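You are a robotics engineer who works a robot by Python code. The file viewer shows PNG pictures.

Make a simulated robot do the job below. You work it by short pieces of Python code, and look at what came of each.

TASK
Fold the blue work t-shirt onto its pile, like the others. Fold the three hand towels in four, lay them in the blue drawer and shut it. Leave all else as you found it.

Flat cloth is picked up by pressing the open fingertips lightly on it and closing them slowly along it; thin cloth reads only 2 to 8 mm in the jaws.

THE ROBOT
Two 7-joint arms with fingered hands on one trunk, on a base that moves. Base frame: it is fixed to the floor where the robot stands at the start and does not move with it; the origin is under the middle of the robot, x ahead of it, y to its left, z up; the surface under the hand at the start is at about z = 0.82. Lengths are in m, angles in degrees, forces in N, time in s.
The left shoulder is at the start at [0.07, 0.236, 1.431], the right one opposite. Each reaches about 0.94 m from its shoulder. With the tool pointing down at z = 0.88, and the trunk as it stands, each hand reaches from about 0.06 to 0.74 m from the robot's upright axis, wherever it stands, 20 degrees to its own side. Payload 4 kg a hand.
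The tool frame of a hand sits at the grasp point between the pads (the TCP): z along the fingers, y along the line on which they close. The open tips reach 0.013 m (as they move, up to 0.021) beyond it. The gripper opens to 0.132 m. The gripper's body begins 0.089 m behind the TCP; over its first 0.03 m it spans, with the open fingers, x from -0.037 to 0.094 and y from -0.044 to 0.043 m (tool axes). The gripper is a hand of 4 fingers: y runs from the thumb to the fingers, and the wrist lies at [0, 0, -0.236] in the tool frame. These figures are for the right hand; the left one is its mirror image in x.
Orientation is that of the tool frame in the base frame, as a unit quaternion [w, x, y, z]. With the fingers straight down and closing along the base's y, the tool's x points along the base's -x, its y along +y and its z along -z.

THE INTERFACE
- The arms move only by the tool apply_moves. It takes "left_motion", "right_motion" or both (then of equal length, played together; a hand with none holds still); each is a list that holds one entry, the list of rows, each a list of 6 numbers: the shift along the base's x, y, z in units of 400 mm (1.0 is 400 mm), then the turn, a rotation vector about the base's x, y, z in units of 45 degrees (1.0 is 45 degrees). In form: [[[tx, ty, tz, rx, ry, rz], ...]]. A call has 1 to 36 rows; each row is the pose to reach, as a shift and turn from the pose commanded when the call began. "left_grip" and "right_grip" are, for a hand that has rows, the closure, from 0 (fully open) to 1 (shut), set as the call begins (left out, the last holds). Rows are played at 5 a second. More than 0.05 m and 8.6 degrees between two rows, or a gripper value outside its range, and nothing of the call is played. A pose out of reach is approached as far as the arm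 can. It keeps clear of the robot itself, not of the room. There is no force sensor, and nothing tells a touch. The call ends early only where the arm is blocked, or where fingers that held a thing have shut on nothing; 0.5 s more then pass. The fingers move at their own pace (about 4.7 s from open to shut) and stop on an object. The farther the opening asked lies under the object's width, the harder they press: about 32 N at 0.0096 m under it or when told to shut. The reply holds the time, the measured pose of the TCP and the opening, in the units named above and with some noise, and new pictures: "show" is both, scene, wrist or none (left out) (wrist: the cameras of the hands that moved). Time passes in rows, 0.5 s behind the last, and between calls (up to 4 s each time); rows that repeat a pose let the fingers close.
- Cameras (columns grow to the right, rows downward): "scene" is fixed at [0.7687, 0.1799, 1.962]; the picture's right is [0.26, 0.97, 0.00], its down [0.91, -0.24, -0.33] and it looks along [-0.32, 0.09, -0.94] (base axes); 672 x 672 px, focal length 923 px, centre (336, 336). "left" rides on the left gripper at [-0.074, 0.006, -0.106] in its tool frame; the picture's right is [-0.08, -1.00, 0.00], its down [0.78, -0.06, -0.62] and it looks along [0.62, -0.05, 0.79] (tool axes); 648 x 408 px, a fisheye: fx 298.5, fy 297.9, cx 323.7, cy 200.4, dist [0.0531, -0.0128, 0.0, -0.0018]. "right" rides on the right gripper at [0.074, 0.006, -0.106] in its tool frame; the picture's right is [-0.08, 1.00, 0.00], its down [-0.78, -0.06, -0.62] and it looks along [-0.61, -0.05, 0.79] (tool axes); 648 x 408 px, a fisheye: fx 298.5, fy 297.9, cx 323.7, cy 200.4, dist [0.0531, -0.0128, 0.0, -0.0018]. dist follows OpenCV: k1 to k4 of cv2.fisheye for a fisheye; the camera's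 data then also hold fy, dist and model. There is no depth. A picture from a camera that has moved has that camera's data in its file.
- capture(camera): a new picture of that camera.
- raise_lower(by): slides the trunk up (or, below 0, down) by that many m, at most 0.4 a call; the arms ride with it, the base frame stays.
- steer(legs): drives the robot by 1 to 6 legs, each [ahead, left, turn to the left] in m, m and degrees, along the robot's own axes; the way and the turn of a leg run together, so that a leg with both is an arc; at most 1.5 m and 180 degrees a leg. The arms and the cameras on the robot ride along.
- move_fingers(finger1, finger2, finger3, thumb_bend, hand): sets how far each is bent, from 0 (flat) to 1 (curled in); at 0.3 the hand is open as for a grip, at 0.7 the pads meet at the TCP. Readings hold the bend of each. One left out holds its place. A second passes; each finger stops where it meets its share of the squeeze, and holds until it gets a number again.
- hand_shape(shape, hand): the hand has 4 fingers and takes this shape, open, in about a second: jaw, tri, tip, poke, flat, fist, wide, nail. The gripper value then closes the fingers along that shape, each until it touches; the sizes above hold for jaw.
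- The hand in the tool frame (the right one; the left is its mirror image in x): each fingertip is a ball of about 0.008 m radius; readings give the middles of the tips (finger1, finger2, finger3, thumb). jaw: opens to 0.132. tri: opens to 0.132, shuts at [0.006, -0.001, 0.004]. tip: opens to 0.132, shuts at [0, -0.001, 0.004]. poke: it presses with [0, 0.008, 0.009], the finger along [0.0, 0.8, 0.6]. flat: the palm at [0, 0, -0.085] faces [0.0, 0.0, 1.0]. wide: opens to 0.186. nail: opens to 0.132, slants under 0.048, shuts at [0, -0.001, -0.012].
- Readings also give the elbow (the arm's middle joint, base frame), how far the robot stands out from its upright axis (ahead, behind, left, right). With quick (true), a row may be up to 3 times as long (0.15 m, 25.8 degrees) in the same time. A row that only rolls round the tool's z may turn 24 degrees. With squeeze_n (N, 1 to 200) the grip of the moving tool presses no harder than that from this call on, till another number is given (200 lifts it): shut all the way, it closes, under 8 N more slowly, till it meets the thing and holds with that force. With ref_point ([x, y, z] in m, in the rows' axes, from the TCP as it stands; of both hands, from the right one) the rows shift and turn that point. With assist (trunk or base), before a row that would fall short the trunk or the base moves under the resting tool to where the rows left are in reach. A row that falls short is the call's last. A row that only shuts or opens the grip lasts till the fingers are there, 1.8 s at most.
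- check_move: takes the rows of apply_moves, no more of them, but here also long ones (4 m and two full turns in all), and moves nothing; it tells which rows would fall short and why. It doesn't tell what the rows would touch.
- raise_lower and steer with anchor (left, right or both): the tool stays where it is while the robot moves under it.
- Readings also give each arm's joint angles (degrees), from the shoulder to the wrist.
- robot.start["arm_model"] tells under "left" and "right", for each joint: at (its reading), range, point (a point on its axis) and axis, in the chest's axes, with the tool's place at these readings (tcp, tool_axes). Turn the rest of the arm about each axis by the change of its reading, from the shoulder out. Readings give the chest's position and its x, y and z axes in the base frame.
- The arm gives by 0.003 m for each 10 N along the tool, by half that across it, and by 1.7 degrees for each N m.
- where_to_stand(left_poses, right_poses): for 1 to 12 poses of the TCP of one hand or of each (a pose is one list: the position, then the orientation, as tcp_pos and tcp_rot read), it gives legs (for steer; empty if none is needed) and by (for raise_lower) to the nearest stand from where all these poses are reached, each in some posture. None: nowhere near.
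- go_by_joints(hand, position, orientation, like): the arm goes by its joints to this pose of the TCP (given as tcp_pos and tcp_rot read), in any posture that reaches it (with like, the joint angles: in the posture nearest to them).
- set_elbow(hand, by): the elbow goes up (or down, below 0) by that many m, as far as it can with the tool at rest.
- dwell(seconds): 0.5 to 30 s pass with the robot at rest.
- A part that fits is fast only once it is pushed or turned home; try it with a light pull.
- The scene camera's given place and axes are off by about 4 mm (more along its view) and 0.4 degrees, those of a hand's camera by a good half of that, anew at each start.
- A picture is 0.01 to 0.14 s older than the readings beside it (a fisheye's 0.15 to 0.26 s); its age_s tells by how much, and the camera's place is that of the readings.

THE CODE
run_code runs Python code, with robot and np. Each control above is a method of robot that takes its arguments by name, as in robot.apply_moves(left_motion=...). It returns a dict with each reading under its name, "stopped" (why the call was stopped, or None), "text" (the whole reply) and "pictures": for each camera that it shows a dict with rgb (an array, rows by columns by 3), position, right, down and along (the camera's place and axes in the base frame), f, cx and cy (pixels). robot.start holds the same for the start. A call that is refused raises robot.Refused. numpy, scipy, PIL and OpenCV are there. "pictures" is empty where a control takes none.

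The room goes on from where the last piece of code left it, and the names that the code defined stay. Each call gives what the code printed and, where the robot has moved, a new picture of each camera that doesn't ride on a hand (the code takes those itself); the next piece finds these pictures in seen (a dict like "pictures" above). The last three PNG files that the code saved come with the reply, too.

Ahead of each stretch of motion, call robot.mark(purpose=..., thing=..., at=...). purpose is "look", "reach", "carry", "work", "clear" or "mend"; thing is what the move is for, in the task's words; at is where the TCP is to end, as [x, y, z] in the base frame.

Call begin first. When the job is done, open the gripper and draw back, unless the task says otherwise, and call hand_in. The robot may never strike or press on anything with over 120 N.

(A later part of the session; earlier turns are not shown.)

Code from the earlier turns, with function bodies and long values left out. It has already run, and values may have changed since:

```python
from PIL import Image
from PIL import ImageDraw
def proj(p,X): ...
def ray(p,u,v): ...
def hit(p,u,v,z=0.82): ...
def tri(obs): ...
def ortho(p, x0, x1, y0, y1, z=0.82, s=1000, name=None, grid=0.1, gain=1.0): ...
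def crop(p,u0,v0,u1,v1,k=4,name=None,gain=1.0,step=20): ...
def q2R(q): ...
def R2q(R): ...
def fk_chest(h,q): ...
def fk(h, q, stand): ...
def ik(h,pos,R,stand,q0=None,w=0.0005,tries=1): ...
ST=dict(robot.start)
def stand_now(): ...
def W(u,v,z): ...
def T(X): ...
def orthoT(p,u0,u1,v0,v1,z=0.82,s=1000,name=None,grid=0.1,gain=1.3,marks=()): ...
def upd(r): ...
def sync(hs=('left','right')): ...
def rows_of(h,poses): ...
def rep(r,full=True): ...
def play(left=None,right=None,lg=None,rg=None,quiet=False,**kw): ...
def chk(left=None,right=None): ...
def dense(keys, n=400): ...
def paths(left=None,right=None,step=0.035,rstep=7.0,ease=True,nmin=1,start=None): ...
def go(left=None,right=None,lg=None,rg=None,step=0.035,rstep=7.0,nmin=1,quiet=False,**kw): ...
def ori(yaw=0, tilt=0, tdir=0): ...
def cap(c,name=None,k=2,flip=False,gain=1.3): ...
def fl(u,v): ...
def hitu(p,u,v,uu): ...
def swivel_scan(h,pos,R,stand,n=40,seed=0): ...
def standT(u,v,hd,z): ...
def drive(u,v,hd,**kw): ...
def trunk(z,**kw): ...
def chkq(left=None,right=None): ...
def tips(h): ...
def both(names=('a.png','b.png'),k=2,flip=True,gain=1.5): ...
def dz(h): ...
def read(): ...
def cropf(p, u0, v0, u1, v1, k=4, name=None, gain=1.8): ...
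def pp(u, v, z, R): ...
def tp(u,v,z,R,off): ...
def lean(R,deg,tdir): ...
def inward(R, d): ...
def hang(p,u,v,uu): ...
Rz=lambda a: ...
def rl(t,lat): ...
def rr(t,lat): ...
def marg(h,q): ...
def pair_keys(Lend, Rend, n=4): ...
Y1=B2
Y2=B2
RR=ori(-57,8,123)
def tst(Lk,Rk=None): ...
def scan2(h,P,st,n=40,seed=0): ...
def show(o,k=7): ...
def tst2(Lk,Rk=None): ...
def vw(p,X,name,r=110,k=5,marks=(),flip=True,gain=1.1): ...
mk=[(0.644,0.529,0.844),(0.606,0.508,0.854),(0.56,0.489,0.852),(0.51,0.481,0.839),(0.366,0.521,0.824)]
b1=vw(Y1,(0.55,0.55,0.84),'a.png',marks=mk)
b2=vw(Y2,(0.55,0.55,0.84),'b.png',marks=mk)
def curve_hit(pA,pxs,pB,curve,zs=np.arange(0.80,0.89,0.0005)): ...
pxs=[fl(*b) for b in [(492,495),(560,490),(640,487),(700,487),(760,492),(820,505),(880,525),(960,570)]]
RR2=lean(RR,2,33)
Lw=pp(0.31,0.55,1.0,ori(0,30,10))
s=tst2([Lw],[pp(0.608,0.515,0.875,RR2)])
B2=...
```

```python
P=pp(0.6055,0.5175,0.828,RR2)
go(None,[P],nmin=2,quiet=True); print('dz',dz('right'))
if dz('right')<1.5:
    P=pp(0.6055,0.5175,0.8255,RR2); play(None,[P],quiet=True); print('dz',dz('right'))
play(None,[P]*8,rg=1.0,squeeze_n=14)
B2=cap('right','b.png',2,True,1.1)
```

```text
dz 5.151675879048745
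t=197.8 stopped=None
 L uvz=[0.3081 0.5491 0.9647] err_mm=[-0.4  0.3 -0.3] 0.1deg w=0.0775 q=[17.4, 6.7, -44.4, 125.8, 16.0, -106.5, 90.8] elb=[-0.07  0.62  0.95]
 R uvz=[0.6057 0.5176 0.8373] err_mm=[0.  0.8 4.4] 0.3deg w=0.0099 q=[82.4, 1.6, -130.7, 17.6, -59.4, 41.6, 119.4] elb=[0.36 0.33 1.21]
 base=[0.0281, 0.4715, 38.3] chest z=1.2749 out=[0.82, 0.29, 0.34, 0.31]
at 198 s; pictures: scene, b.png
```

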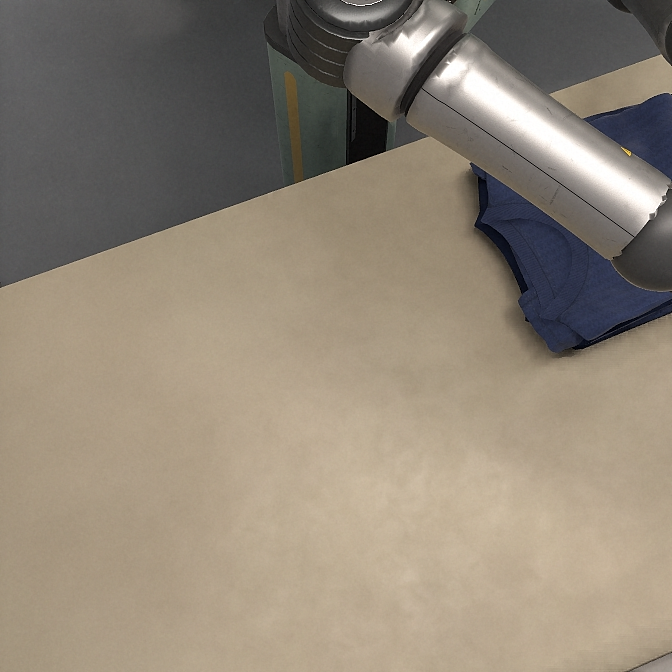

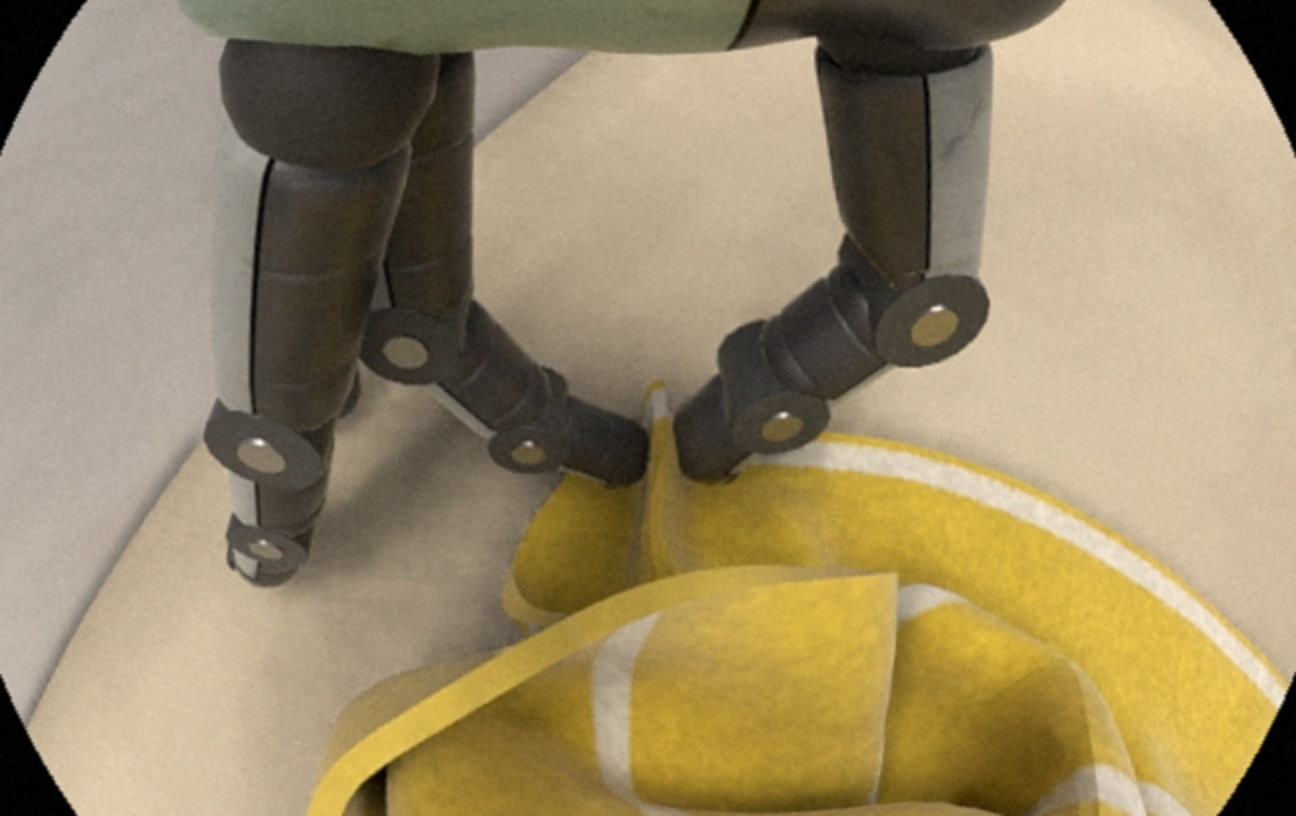

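```python
robot.mark(purpose='carry',thing='yellow hand towel',at=[float(x) for x in W(0.2,-0.17,0.85)])
go(None,[pp(0.607,0.505,0.85,RR2)],nmin=2,quiet=True)
drive(-0.15,0.27,-42)
B1,B2=both(gain=1.1)
```

```text
t=202.5 stopped=stopped in leg 1: the robot was blocked (the scanner: something stands in an arm's way); the commanded pose is now the measured one
 L uvz=[0.3249 0.5137 0.964 ] err_mm=[0. 0. 0.] 0.0deg w=0.0775 q=[17.2, 6.9, -44.5, 125.9, 16.0, -106.3, 90.9] elb=[-0.05  0.62  0.95]
 R uvz=[0.6195 0.4467 0.8547] err_mm=[0. 0. 0.] 0.0deg w=0.0092 q=[84.3, 6.6, -117.5, 22.8, -67.1, 30.0, 112.1] elb=[0.37 0.27 1.23]
 base=[0.0258, 0.4683, 33.9] chest z=1.2759 out=[0.81, 0.29, 0.34, 0.32]
 leg [-4.00e-02 -4.20e-02 -7.35e+01] stand uv [-0.112  0.303  0.   ] 27.1
time_s: 202.5
left_tcp_pos: [0.4348, 0.7296, 0.964]
left_tcp_rot: [0.253, -0.021, 0.966, 0.05]
left_grip_width: 0.0775
left_shape: tip
left_bend: [0.01, 0.46, 0.0, 0.47]
left_fingertips: [[-0.0225, 0.1031, -0.0122], [0.0003, 0.0468, 0.0045], [0.023, 0.1033, -0.0117], [0.0003, -0.0473, 0.0035]]
left_joint angles: [17.2, 6.9, -44.5, 125.9, 16.0, -106.3, 90.9]
left_elbow: [0.047, 0.787, 0.9509]
right_tcp_pos: [0.7353, 0.6979, 0.8547]
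right_tcp_rot: [-0.054, 0.458, 0.886, 0.049]
right_grip_width: 0.
at 203 s; pictures: scene, a.png, b.png
```

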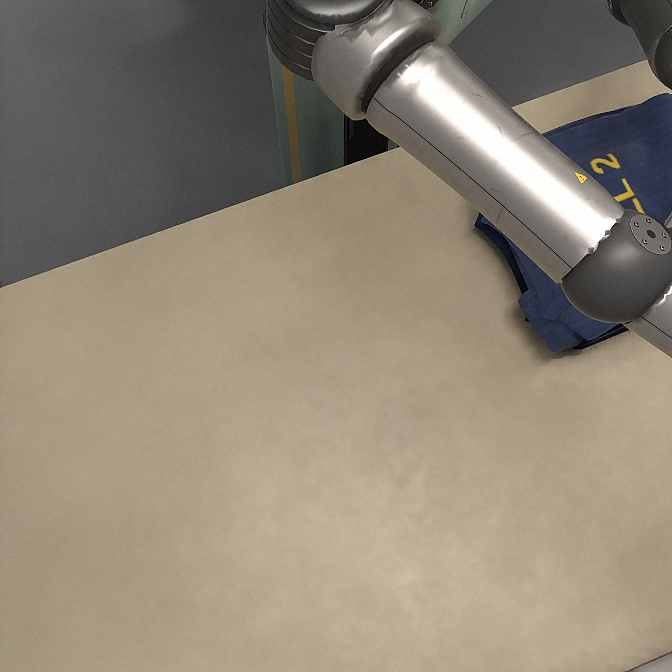

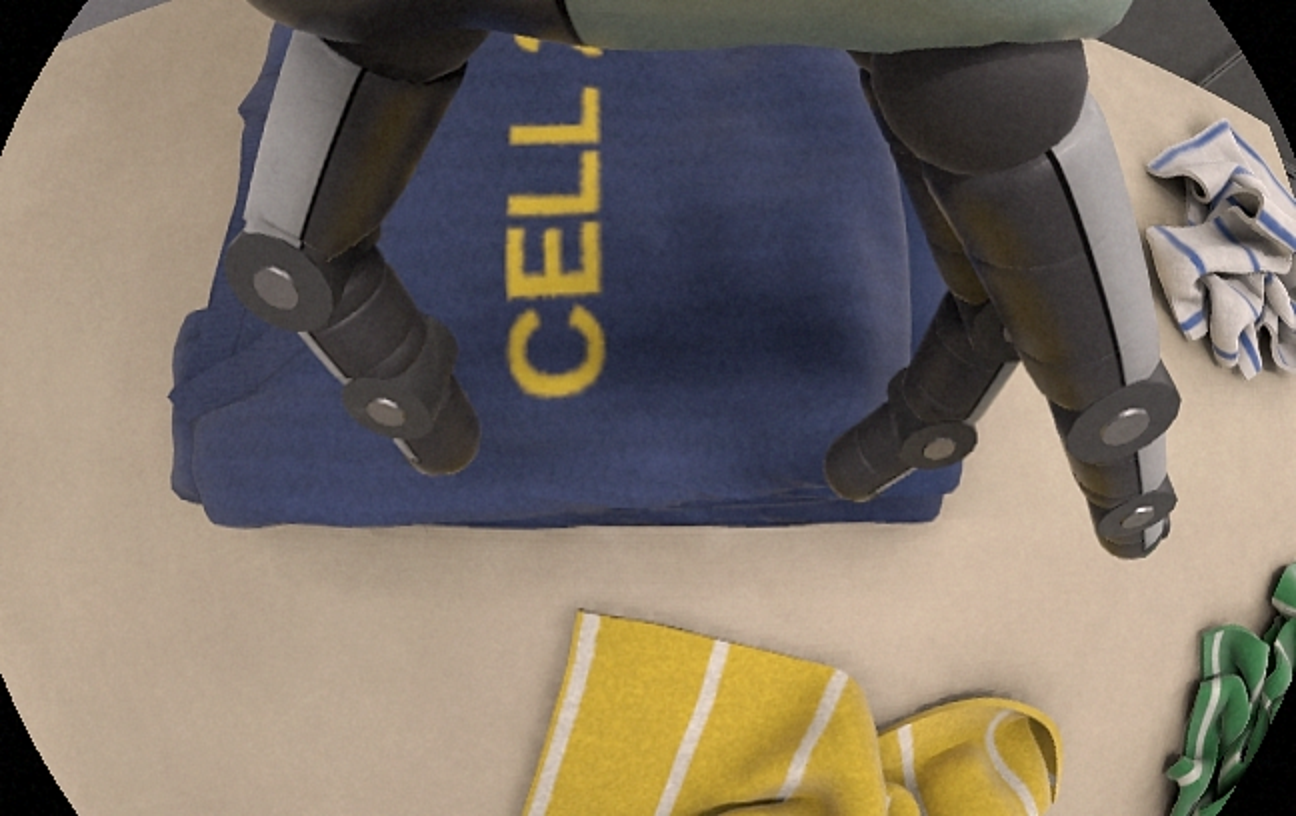

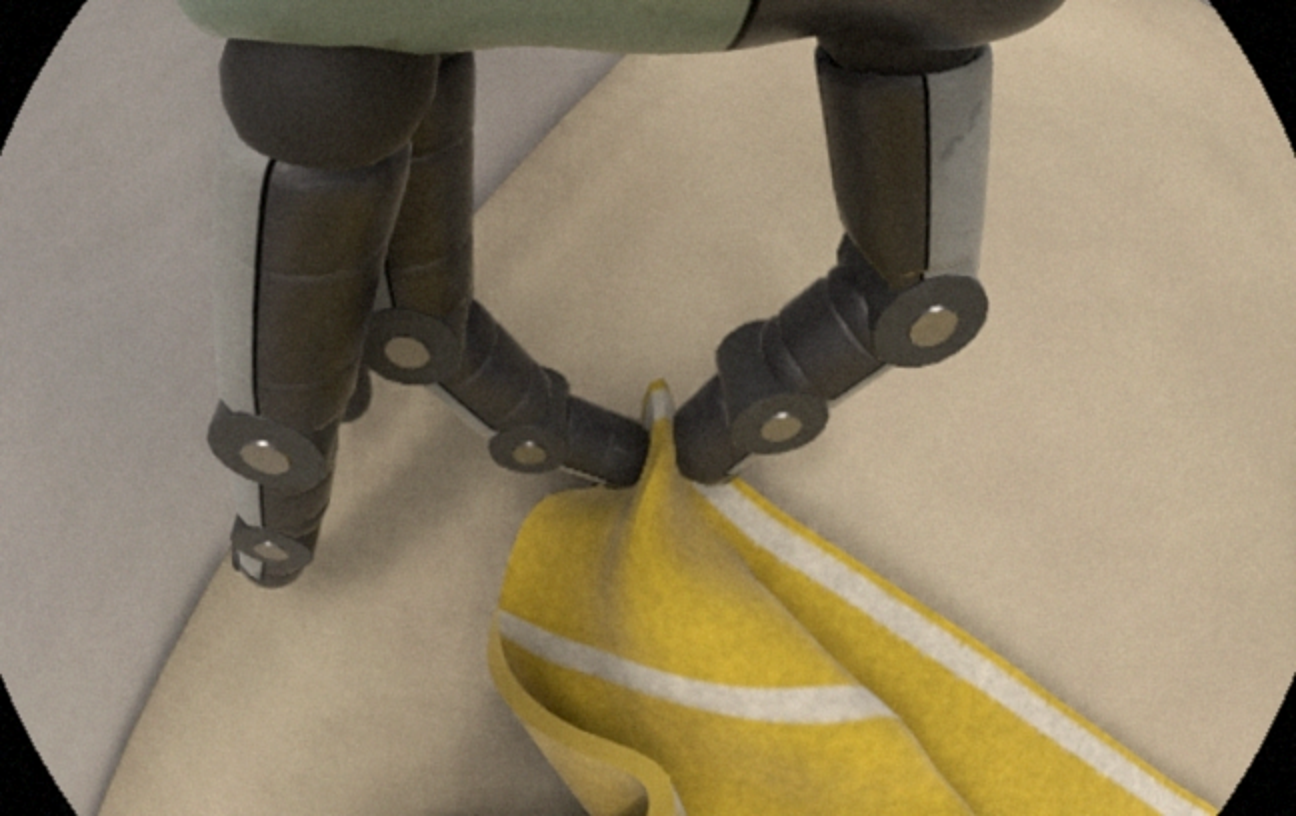

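```python
print(T(hit(B1,*fl(580,609),0.824)))
Rk=[pp(0.59,0.34,0.85,ori(-66,8,114)),pp(0.545,0.24,0.85,ori(-75,8,105))]
s=tst2(None,Rk); print(s)
if 'every' in s:
    go(None,Rk)
    trunk(1.34,anchor='right')
B1,B2=both(gain=1.1)
```

```text
[0.38670846 0.49126584 0.824     ]
every row is in reach
t=205.2 stopped=None
 L uvz=[0.3253 0.5132 0.964 ] err_mm=[ 0.3 -0.5  0. ] 0.0deg w=0.0775 q=[17.0, 6.9, -44.4, 125.7, 16.1, -106.1, 90.7] elb=[-0.05  0.62  0.95]
 R uvz=[0.5447 0.2387 0.8551] err_mm=[-0.5 -0.6  0.1] 0.3deg w=0.0092 q=[84.4, 54.7, -101.4, 84.9, -68.2, 4.2, 132.4] elb=[ 0.38 -0.01  1.25]
 base=[0.0258, 0.4683, 33.9] chest z=1.2769 out=[0.66, 0.29, 0.34, 0.58]
t=206.8 stopped=None
 L uvz=[0.3251 0.5127 1.0268] err_mm=[0. 0. 0.] 0.0deg w=0.0775 q=[17.1, 6.8, -44.4, 125.7, 16.0, -106.2, 90.9] elb=[-0.05  0.62  1.01]
 R uvz=[0.545  0.2392 0.8537] err_mm=[0. 0. 0.] 0.0deg w=0.0092 q=[78.8, 51.4, -104.7, 79.1, -60.4, 3.7, 130.1] elb=[0.38 0.   1.28]
 base=[0.0258, 0.4683, 33.9] chest z=1.3392 out=[0.66, 0.29, 0.34, 0.56]
at 207 s; pictures: scene, a.png, b.png
```

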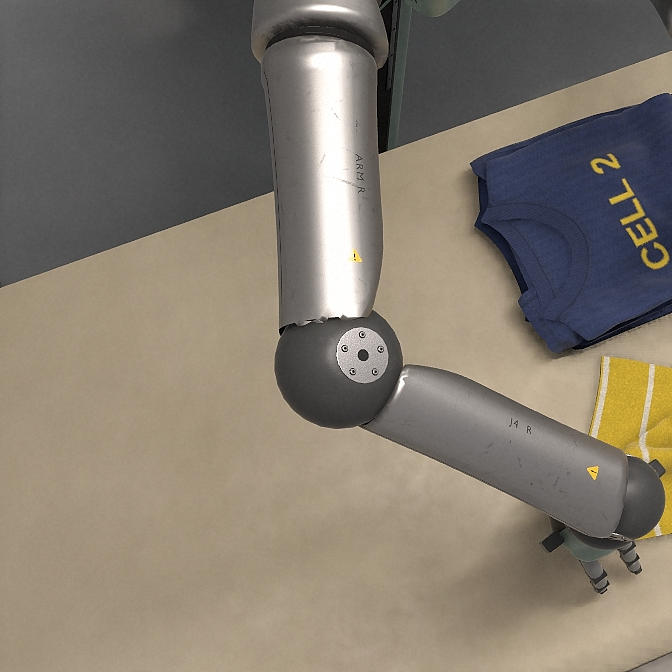

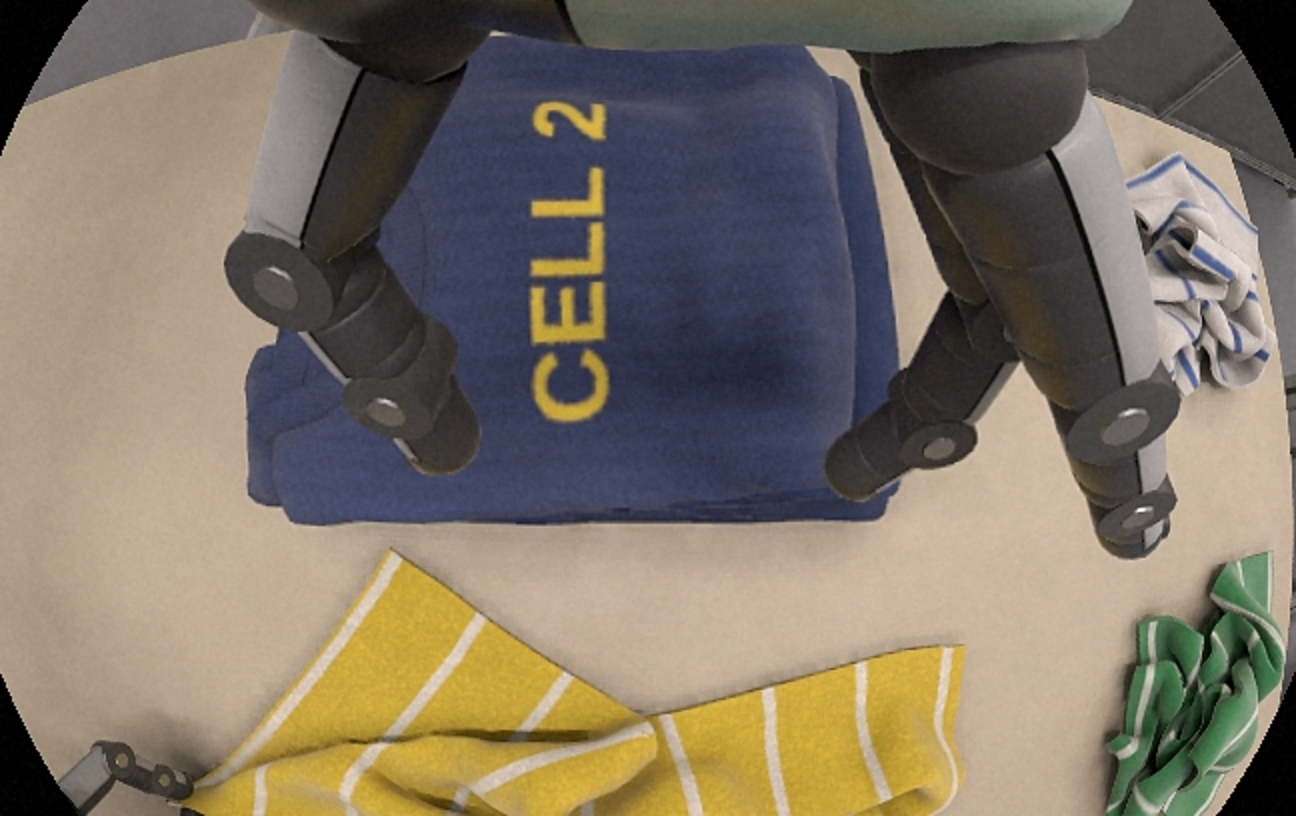

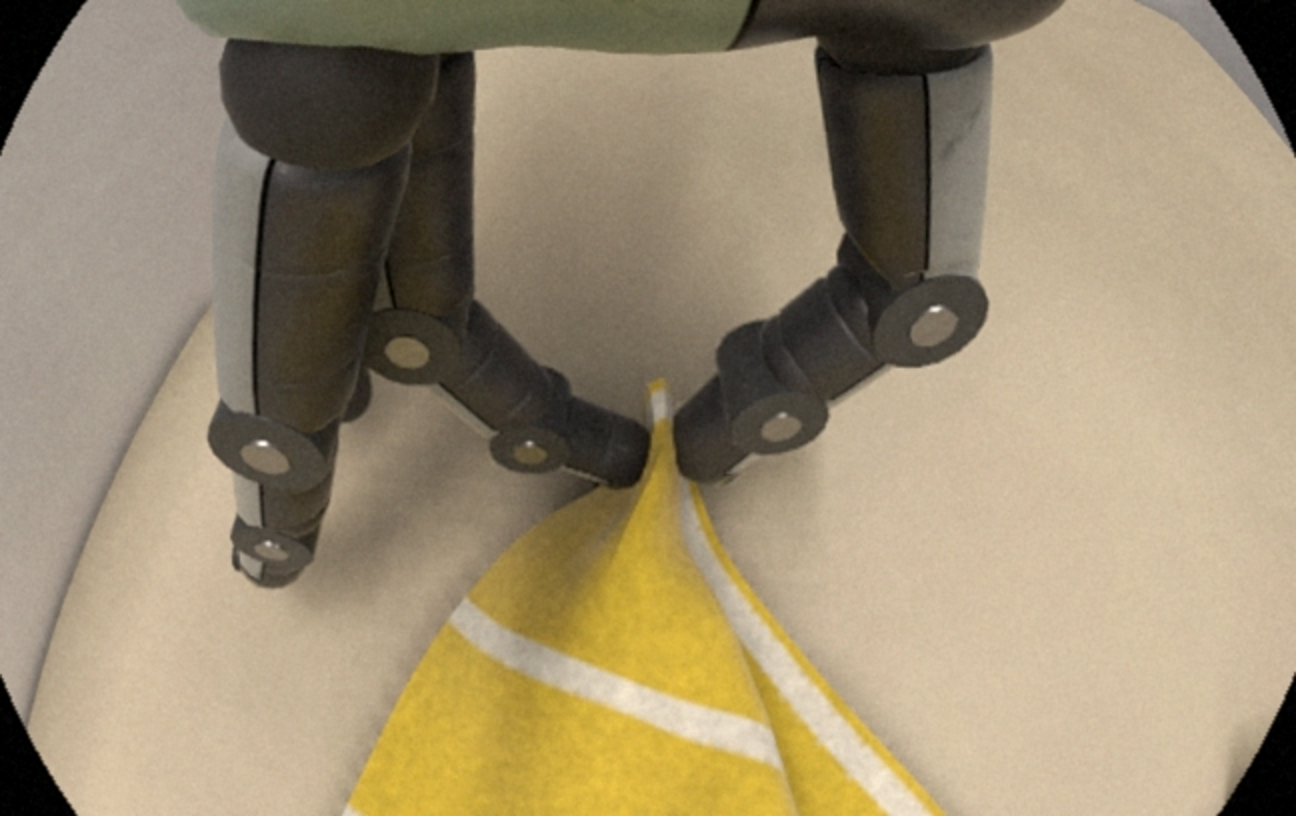

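```python
orthoT(B1,0.28,0.73,0.15,0.85,z=0.824,s=1600,name='a.png',grid=0.05,gain=1.1)
for px in [(391,548),(485,617),(573,675),(650,717),(963,645),(300,672),(200,780)]:
    print(px,T(hit(B1,*fl(*px),0.824)).round(4))
S=seen['scene']; print(T(hit(S,603,356,0.824)))
```

```text
(391, 548) [0.3694 0.3771 0.824 ]
(485, 617) [0.4054 0.4331 0.824 ]
(573, 675) [0.4366 0.4826 0.824 ]
(650, 717) [0.4611 0.5257 0.824 ]
(963, 645) [0.4296 0.7191 0.824 ]
(300, 672) [0.4499 0.3161 0.824 ]
(200, 780) [0.543  0.2265 0.824 ]
[0.37666047 0.38701036 0.824     ]
at 207 s; pictures: a.png
```

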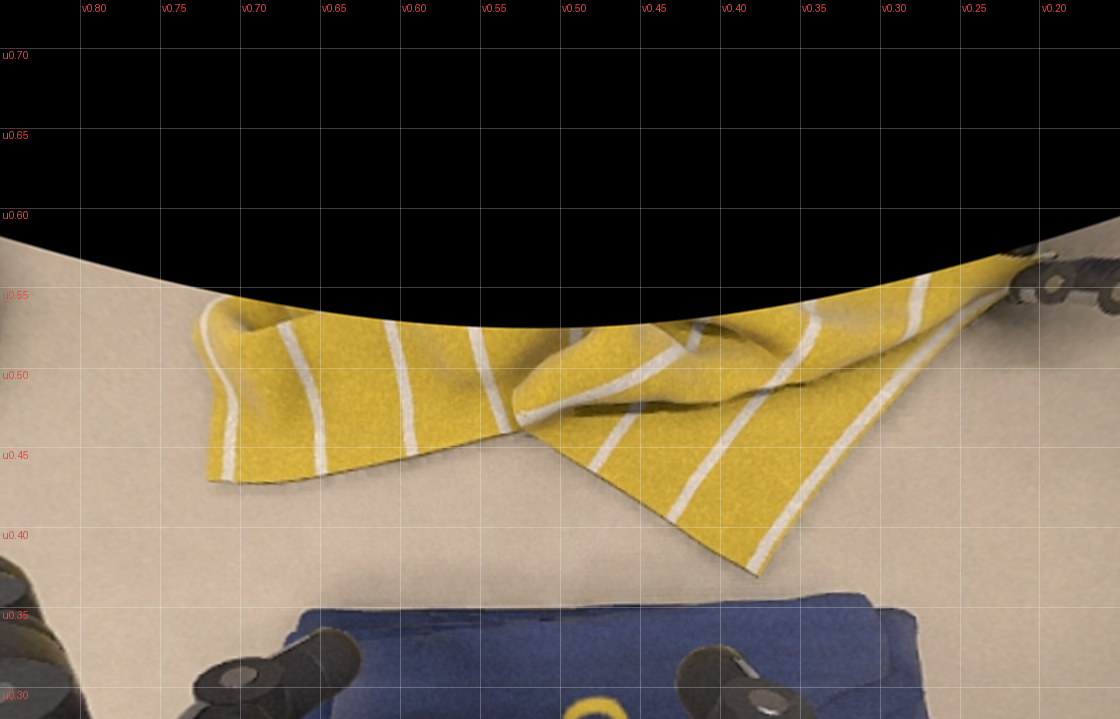

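```python
robot.mark(purpose='reach',thing='yellow hand towel',at=[float(x) for x in W(0.44,0.37,0.835)])
drive(-0.115,0.285,2,anchor='right')
B1,B2=both(gain=1.1)
```

```text
t=211.1 stopped=None
 L uvz=[0.3707 0.2925 1.027 ] err_mm=[0. 0. 0.] 0.0deg w=0.0775 q=[17.2, 6.8, -44.5, 125.9, 15.9, -106.4, 90.9] elb=[0.07 0.54 1.01]
 R uvz=[0.5462 0.2413 0.8547] err_mm=[0. 0. 0.] 0.0deg w=0.0092 q=[78.9, -0.9, -111.8, 31.2, -65.4, 19.4, 114.5] elb=[0.3  0.1  1.26]
 base=[0.0269, 0.4482, 9.1] chest z=1.3382 out=[0.75, 0.29, 0.34, 0.3]
 leg [-7.00e-03 -1.70e-02 -2.51e+01] stand uv [-0.113  0.283  0.   ] 2.3
at 211 s; pictures: scene, a.png, b.png
```

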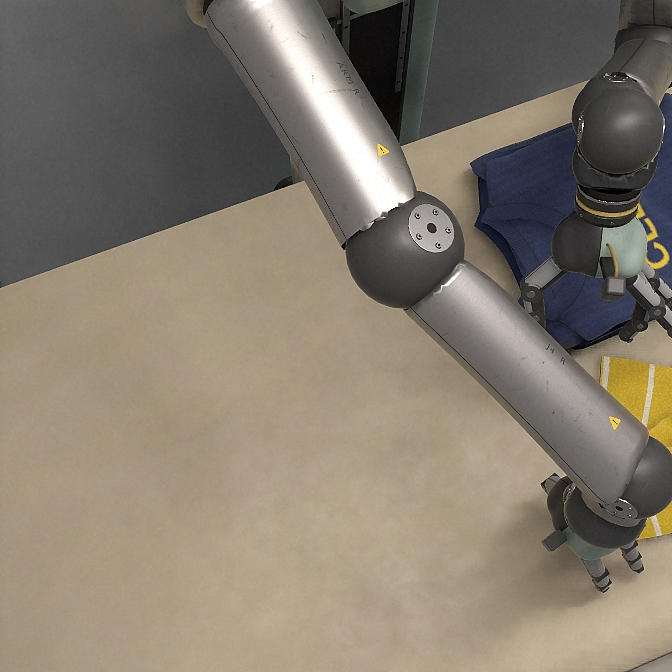

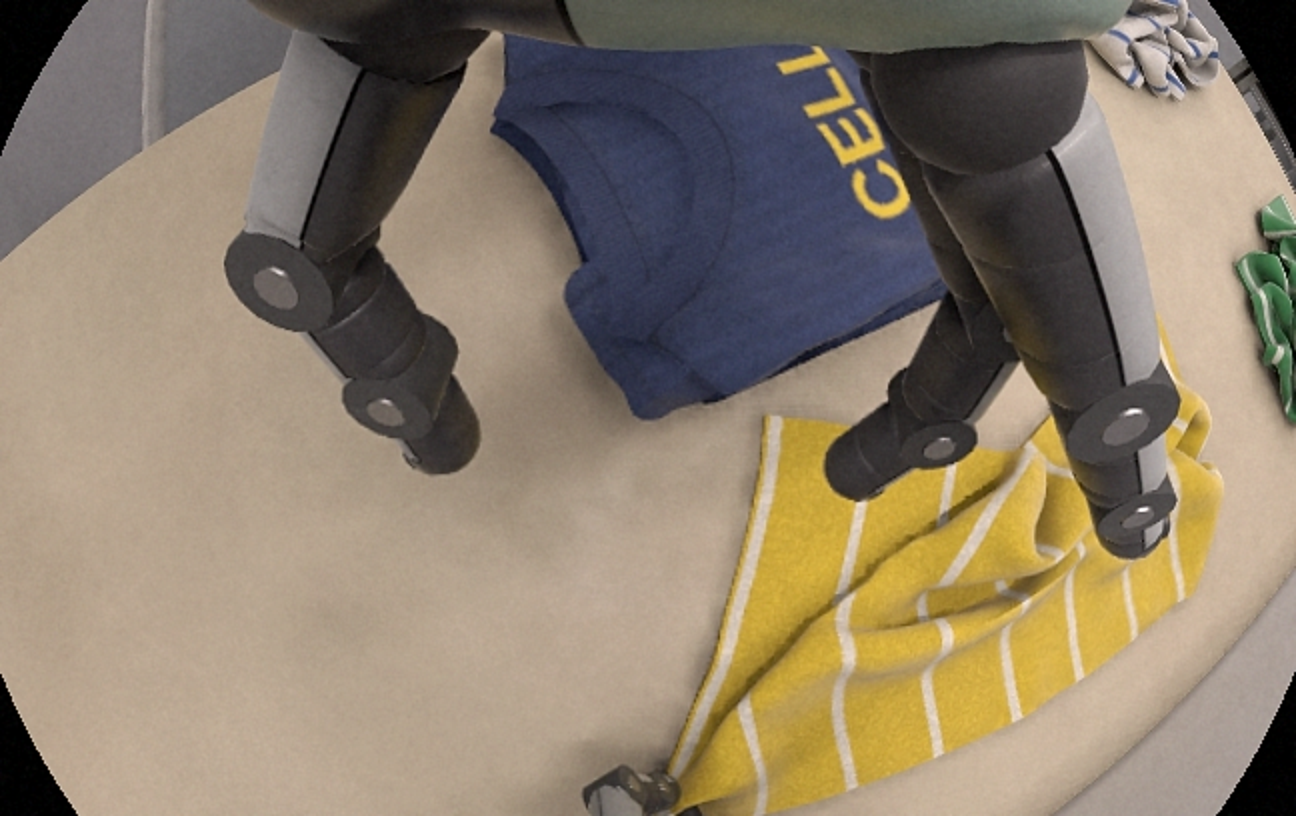

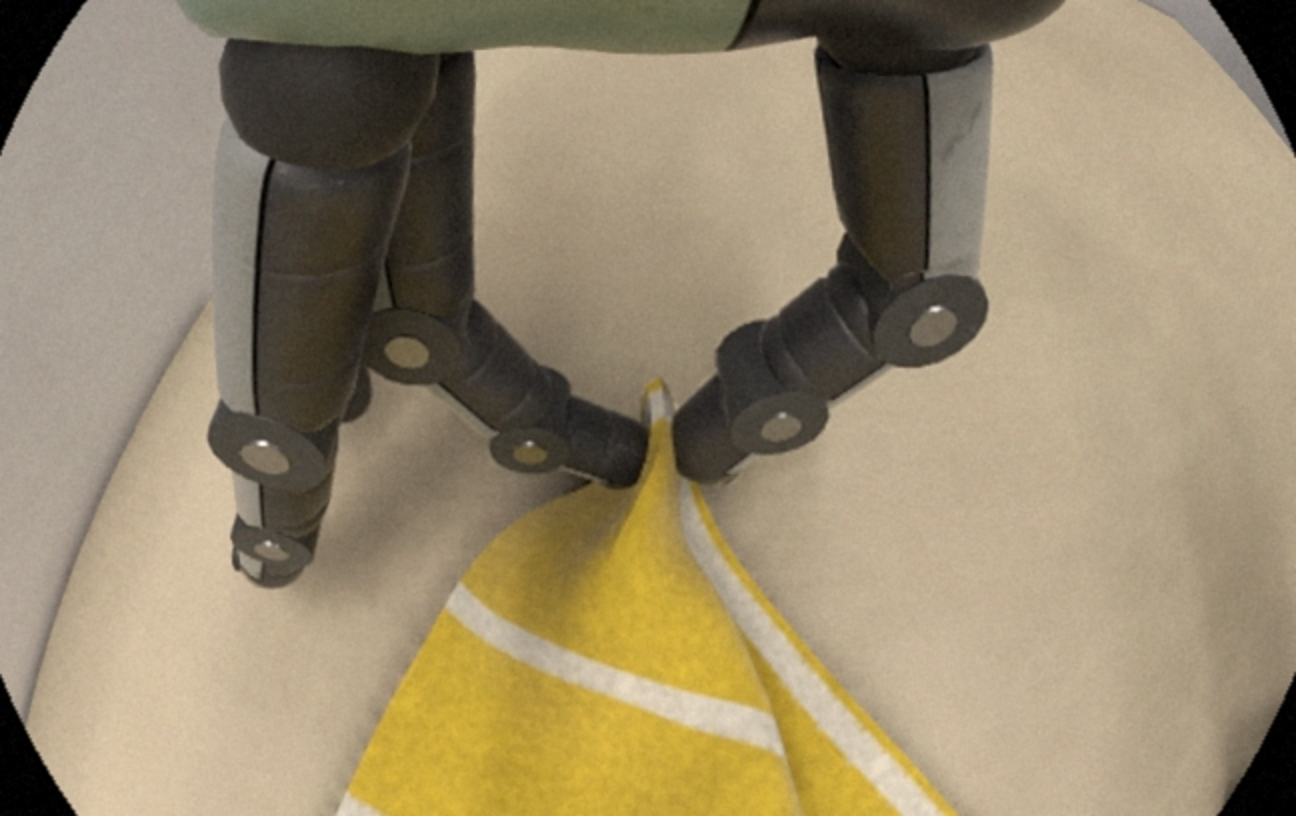

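```python
RL=ori(-35,12,-35); RR3=lean(ori(-80,6,100),12,10)
Lk=[pp(0.415,0.345,0.95,ori(-32,18,-25)),pp(0.438,0.358,0.885,RL)]
Rk=[pp(0.575,0.205,0.852,RR3)]
s=tst2(Lk,Rk); print(s)
print(tst2(Lk+[pp(0.441,0.36,0.828,RL)],Rk))
if 'every' in s:
    go(Lk,Rk,lg=0.70)
    B1,B2=both(gain=1.1)
```

```text
every row is in reach
every row is in reach
t=213.5 stopped=None
 L uvz=[0.4369 0.3578 0.8902] err_mm=[-0.2 -0.8  0.3] 0.2deg w=0.0396 q=[14.8, -5.6, -20.9, 97.2, 15.8, -101.7, 59.5] elb=[0.07 0.48 1.01]
 R uvz=[0.5731 0.203  0.8566] err_mm=[-1.  -1.3 -0.3] 0.2deg w=0.0089 q=[78.5, 15.4, -104.0, 55.7, -56.3, -1.5, 123.0] elb=[ 0.3  -0.    1.26]
 base=[0.0269, 0.4482, 9.1] chest z=1.3383 out=[0.77, 0.29, 0.3, 0.38]
at 214 s; pictures: scene, a.png, b.png
```

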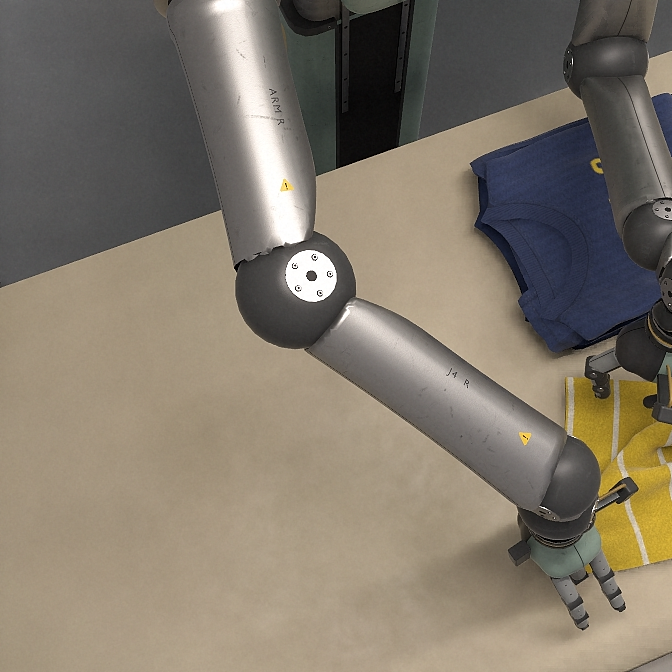

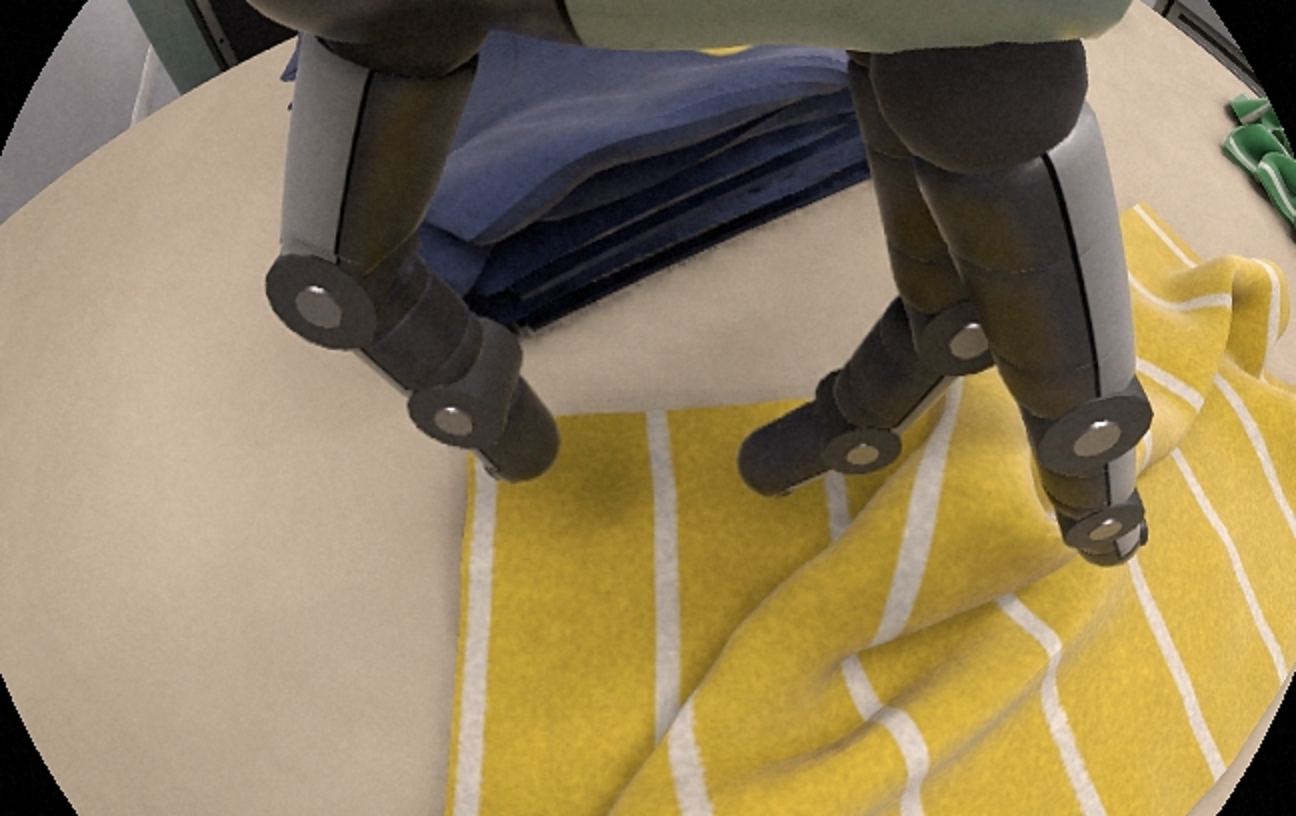

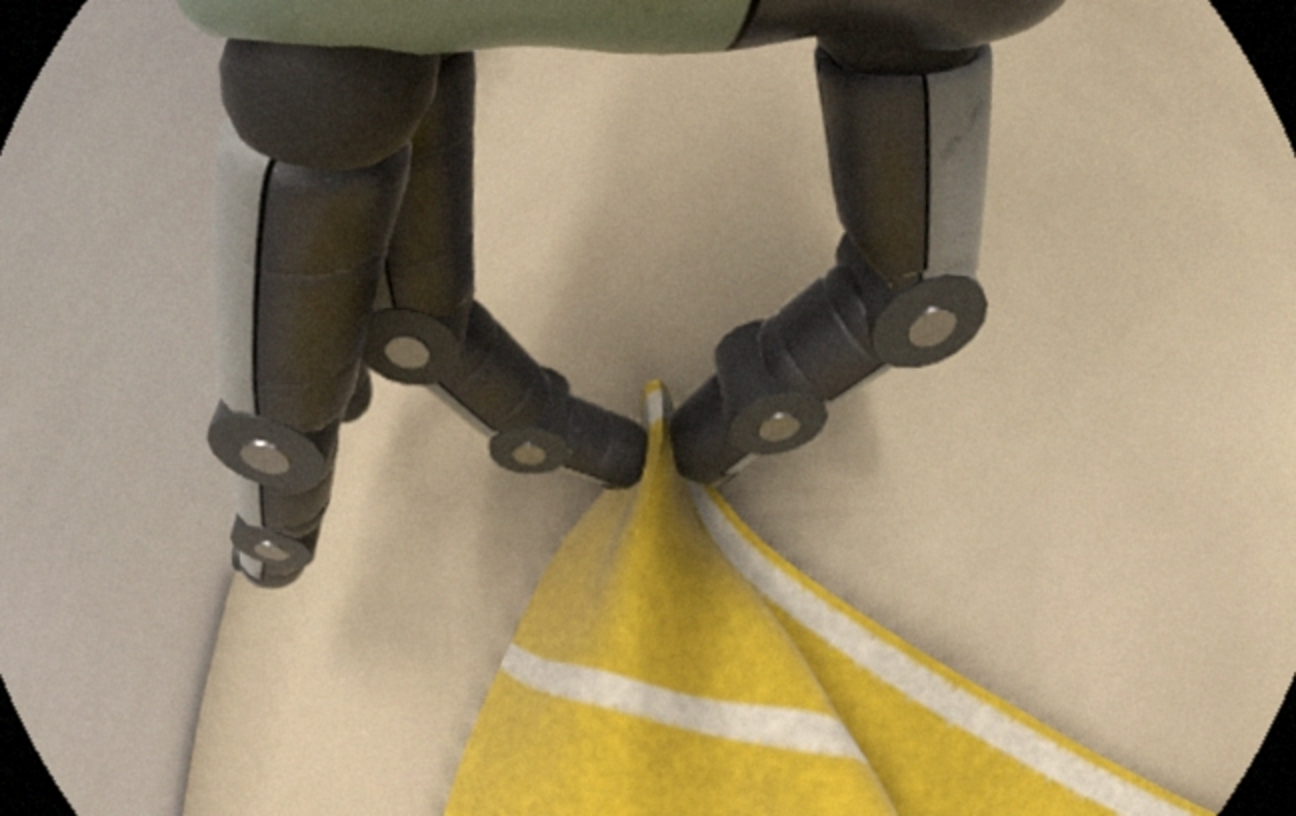

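```python
def HP(B,x,y,z=0.824): return T(hit(B,*fl(x,y),z))[:2]
def corner(B,s1,s2,l1,l2,z=0.824):
    # s: two pixels on the held edge going away from the corner; l: two on the side edge going away from it
    a,b,c,d=[HP(B,*p,z) for p in (s1,s2,l1,l2)]
    e=(b-a)/np.linalg.norm(b-a); n=(d-c)/np.linalg.norm(d-c)
    t=np.linalg.solve(np.c_[e,-n],c-a); C=a+t[0]*e
    print('corner',C.round(4),'edge dir',round(np.degrees(np.arctan2(e[1],e[0])),1),'side dir',round(np.degrees(np.arctan2(n[1],n[0])),1))
    return C,e,n
C,e,n=corner(B1,(470,455),(456,660),(562,416),(800,400))
ctr=C+0.022*e+(0.007+0.0285)*n
print(ctr, tips('left').round(4))
```

```text
corner [0.3738 0.3232] edge dir -29.0 side dir 63.2
[0.4090015  0.34423324] [[0.5102 0.4266 0.903 ]
 [0.4537 0.3794 0.8855]
 [0.4752 0.4561 0.8984]
 [0.4206 0.3332 0.8861]]
at 214 s; pictures: none, as the robot has not moved
```

```python
print('pile corner',HP(B1,525,335,0.82))
RL=lean(ori(-29,8,-29),0.7,61)
P=pp(0.410,0.344,0.829,RL)
Lk=[pp(0.413,0.345,0.85,RL),P]
s=tst2(Lk); print(s)
if 'every' in s:
    go(Lk,None,quiet=True,nmin=4); print('dz',dz('left'),tips('left').round(4))
    if dz('left')<1.5:
        P=pp(0.410,0.344,0.8265,RL); play([P],None,quiet=True); print('dz',dz('left'))
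    play([P]*8,None,lg=1.0,squeeze_n=14)
    B1=cap('left','a.png',2,True,1.1)
```

```text
pile corner [0.34752544 0.35518663]
every row is in reach
dz 2.24902917650327 [[0.4754 0.4194 0.8484]
 [0.4236 0.3682 0.8311]
 [0.4373 0.4452 0.8467]
 [0.395  0.3179 0.8337]]
t=218.7 stopped=None
 L uvz=[0.4092 0.3437 0.8362] err_mm=[-0.2 -0.6  2.2] 0.3deg w=0.0053 q=[12.3, -3.3, -27.9, 93.0, 19.4, -97.3, 68.0] elb=[0.05 0.49 1.01]
 R uvz=[0.573  0.203  0.8568] err_mm=[-1.1 -1.3 -0.1] 0.1deg w=0.0089 q=[78.5, 15.3, -104.0, 55.6, -56.3, -1.4, 122.9] elb=[ 0.3  -0.    1.26]
 base=[0.0269, 0.4482, 9.1] chest z=1.3381 out=[0.77, 0.29, 0.3, 0.38]
at 219 s; pictures: scene, a.png
```

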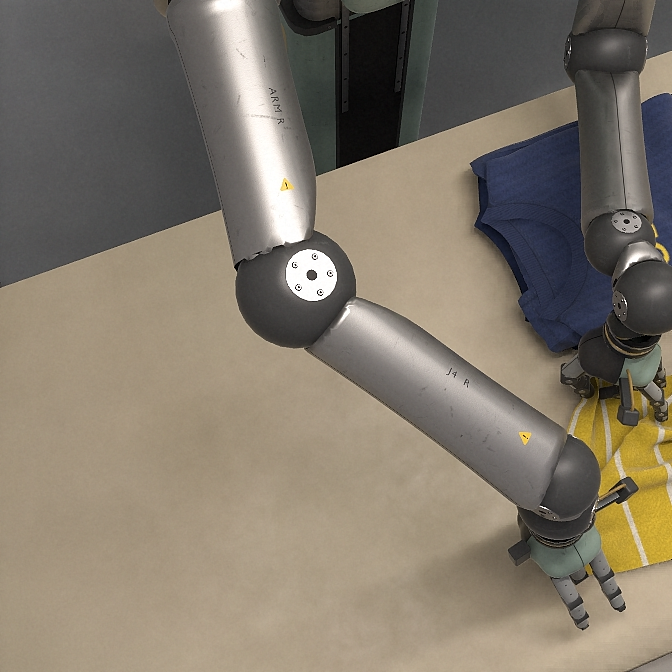

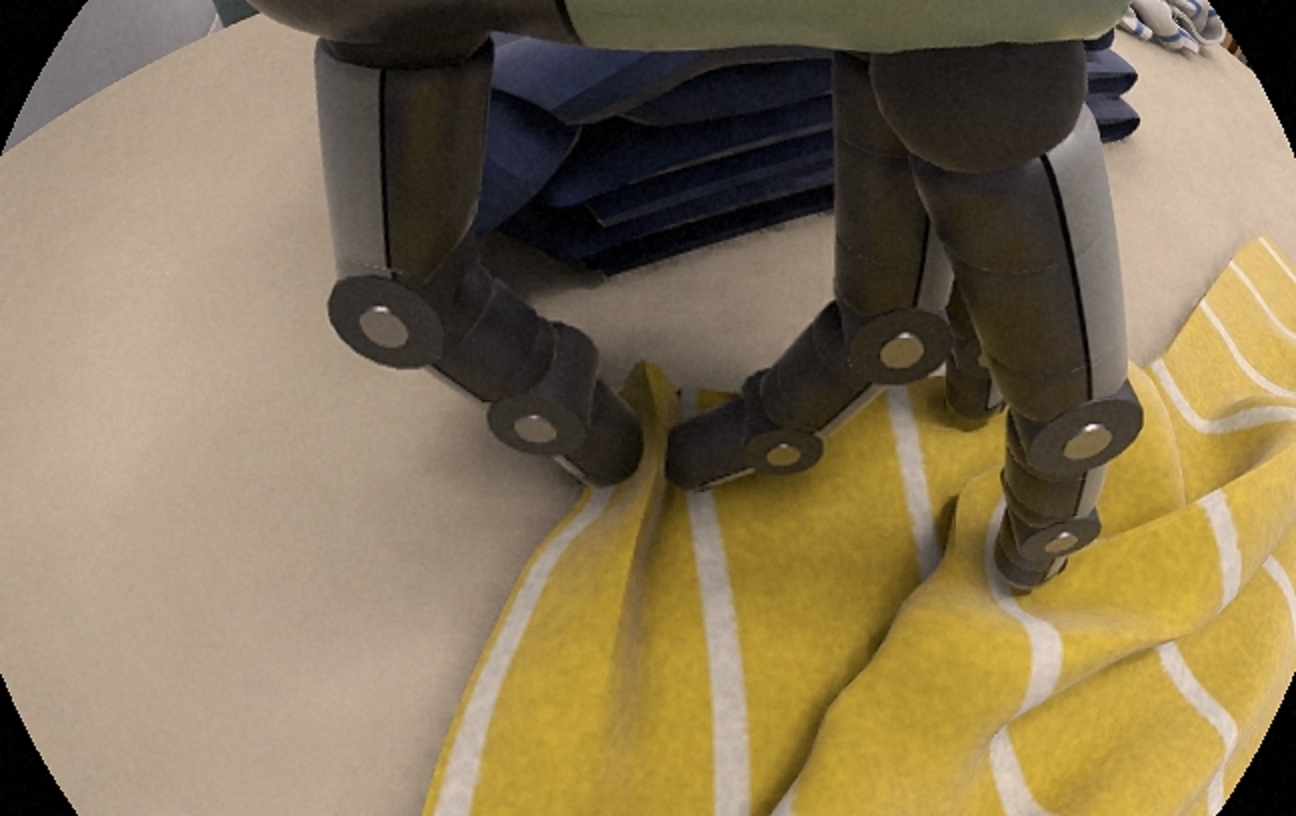

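```python
st=standT(0,0,0,1.45)
def PR(f,l,z,R): return pp(f,l,z,R)
for z,f in [(1.29,0.52),(1.06,0.75),(0.85,0.52)]:
    for yaw,t,lat in [(-120,0,10),(-150,0,10),(-120,30,10),(-150,30,10),(-150,55,10)]:
        R_=lean(lean(ori(yaw),lat,90),t,0)
        o=scan2('right',PR(f,-0.105,z,R_),st,14)
        o.sort(key=lambda a:-a[0])
        print(z,f,yaw,t,[(round(m),q.round(0).tolist()) for m,q,e in o[:1]], 'up:',[(round(m),q.round(0).tolist()) for m,q,e in o if q[2]<-70][:1])
```

```text
1.29 0.52 -120 0 [(5, [123.0, 30.0, -110.0, 101.0, -72.0, 31.0, -167.0])] up: [(5, [123.0, 30.0, -110.0, 101.0, -72.0, 31.0, -167.0])]
1.29 0.52 -150 0 [(17, [137.0, 24.0, -130.0, 104.0, -51.0, 38.0, -129.0])] up: [(17, [137.0, 24.0, -130.0, 104.0, -51.0, 38.0, -129.0])]
1.29 0.52 -120 30 [(15, [129.0, 38.0, -112.0, 129.0, -63.0, -4.0, -152.0])] up: [(15, [129.0, 38.0, -112.0, 129.0, -63.0, -4.0, -152.0])]
1.29 0.52 -150 30 [(15, [127.0, 38.0, -109.0, 129.0, -65.0, -5.0, -122.0])] up: [(15, [127.0, 38.0, -109.0, 129.0, -65.0, -5.0, -122.0])]
1.29 0.52 -150 55 [] up: []
1.06 0.75 -120 0 [(15, [68.0, -8.0, 7.0, 17.0, -8.0, -85.0, 43.0])] up: []
1.06 0.75 -150 0 [(15, [68.0, -8.0, 7.0, 17.0, -8.0, -85.0, 73.0])] up: []
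1.06 0.75 -120 30 [(28, [44.0, 9.0, -20.0, 66.0, -56.0, -63.0, 101.0])] up: [(2, [103.0, 11.0, -145.0, 73.0, -21.0, 2.0, -170.0])]
1.06 0.75 -150 30 [(25, [39.0, 2.0, -10.0, 69.0, -45.0, -71.0, 113.0])] up: [(18, [96.0, 18.0, -126.0, 71.0, -34.0, -4.0, -154.0])]
1.06 0.75 -150 55 [(40, [27.0, 17.0, -33.0, 86.0, -9.0, -48.0, 104.0])] up: [(23, [55.0, 34.0, -78.0, 86.0, -12.0, -42.0, 149.0])]
0.85 0.52 -120 0 [(15, [20.0, -1.0, -1.0, 66.0, -69.0, -80.0, 100.0])] up: [(2, [83.0, 13.0, -142.0, 76.0, -27.0, 8.0, -170.0])]
0.85 0.52 -150 0 [(21, [76.0, 19.0, -126.0, 75.0, -40.0, 3.0, -151.0])] up: [(21, [76.0, 19.0, -126.0, 75.0, -40.0, 3.0, -151.0])]
0.85 0.52 -120 30 [(50, [17.0, 32.0, -54.0, 94.0, -18.0, -50.0, 106.0])] up: [(45, [35.0, 37.0, -79.0, 94.0, -19.0, -46.0, 127.0])]
0.85 0.52 -150 30 [(49, [9.0, 27.0, -43.0, 94.0, -17.0, -52.0, 123.0])] up: [(12, [73.0, 26.0, -134.0, 94.0, -12.0, -39.0, -160.0])]
0.85 0.52 -150 55 [(51, [10.0, 31.0, -70.0, 89.0, 33.0, -30.0, 106.0])] up: [(49, [15.0, 33.0, -76.0, 89.0, 35.0, -32.0, 110.0])]
at 219 s; pictures: none, as the robot has not moved
```

```python
def dirv(a): return np.array([np.cos(np.radians(a)),np.sin(np.radians(a))])
def pairpose(c,z,n,d,tilt,tdir=None,lat=10,xl=0,xr=0,dzl=0,off=0):
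    tdir=n if tdir is None else tdir; c=np.asarray(c,float)
    l=c+d/2*dirv(n+90)+off/2*dirv(n); r=c-d/2*dirv(n+90)-off/2*dirv(n)
    Rl=lean(lean(ori(n-90+xl),lat,n-90),tilt,tdir); Rr=lean(lean(ori(n-90+xr),lat,n+90),tilt,tdir)
    return pp(l[0],l[1],z+dzl/2,Rl),pp(r[0],r[1],z-dzl/2,Rr)
def unz(K): return [k[0] for k in K],[k[1] for k in K]
robot.mark(purpose='carry',thing='yellow hand towel',at=[float(x) for x in W(0.30,-0.05,1.29)])
trunk(1.50)
K=[pairpose((0.475,0.265),1.11,30,0.208,28,10,xr=-25,dzl=-0.025),pairpose((0.445,0.26),1.21,5,0.207,45,0,xr=-12,dzl=-0.03),pairpose((0.42,0.26),1.30,-16,0.206,58,-8,xr=-5,dzl=-0.035)]
print(tst2(*unz(K)))
B1,B2=both(gain=1.1)
```

```text
t=220.8 stopped=None
 L uvz=[0.4095 0.344  0.9554] err_mm=[0. 0. 0.] 0.0deg w=0.005 q=[12.2, -3.4, -27.5, 92.8, 18.6, -97.3, 68.5] elb=[0.05 0.49 1.13]
 R uvz=[0.5727 0.2032 0.9777] err_mm=[0. 0. 0.] 0.0deg w=0.0089 q=[78.5, 15.5, -104.2, 56.1, -56.2, -1.5, 123.3] elb=[ 0.3  -0.    1.39]
 base=[0.0269, 0.4482, 9.1] chest z=1.46 out=[0.77, 0.29, 0.3, 0.38]
right hand would fall short: row 12, 13, 14, 15 (row 12: joint 5, 7 at its end (1 is at the shoulder); short by 0.022 m and 4.0 degrees; the last pose is in reach with the trunk moved by -0.15 m; with assist the robot looks for a place from which the rows are in reach)
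at 221 s; pictures: scene, a.png, b.png
```

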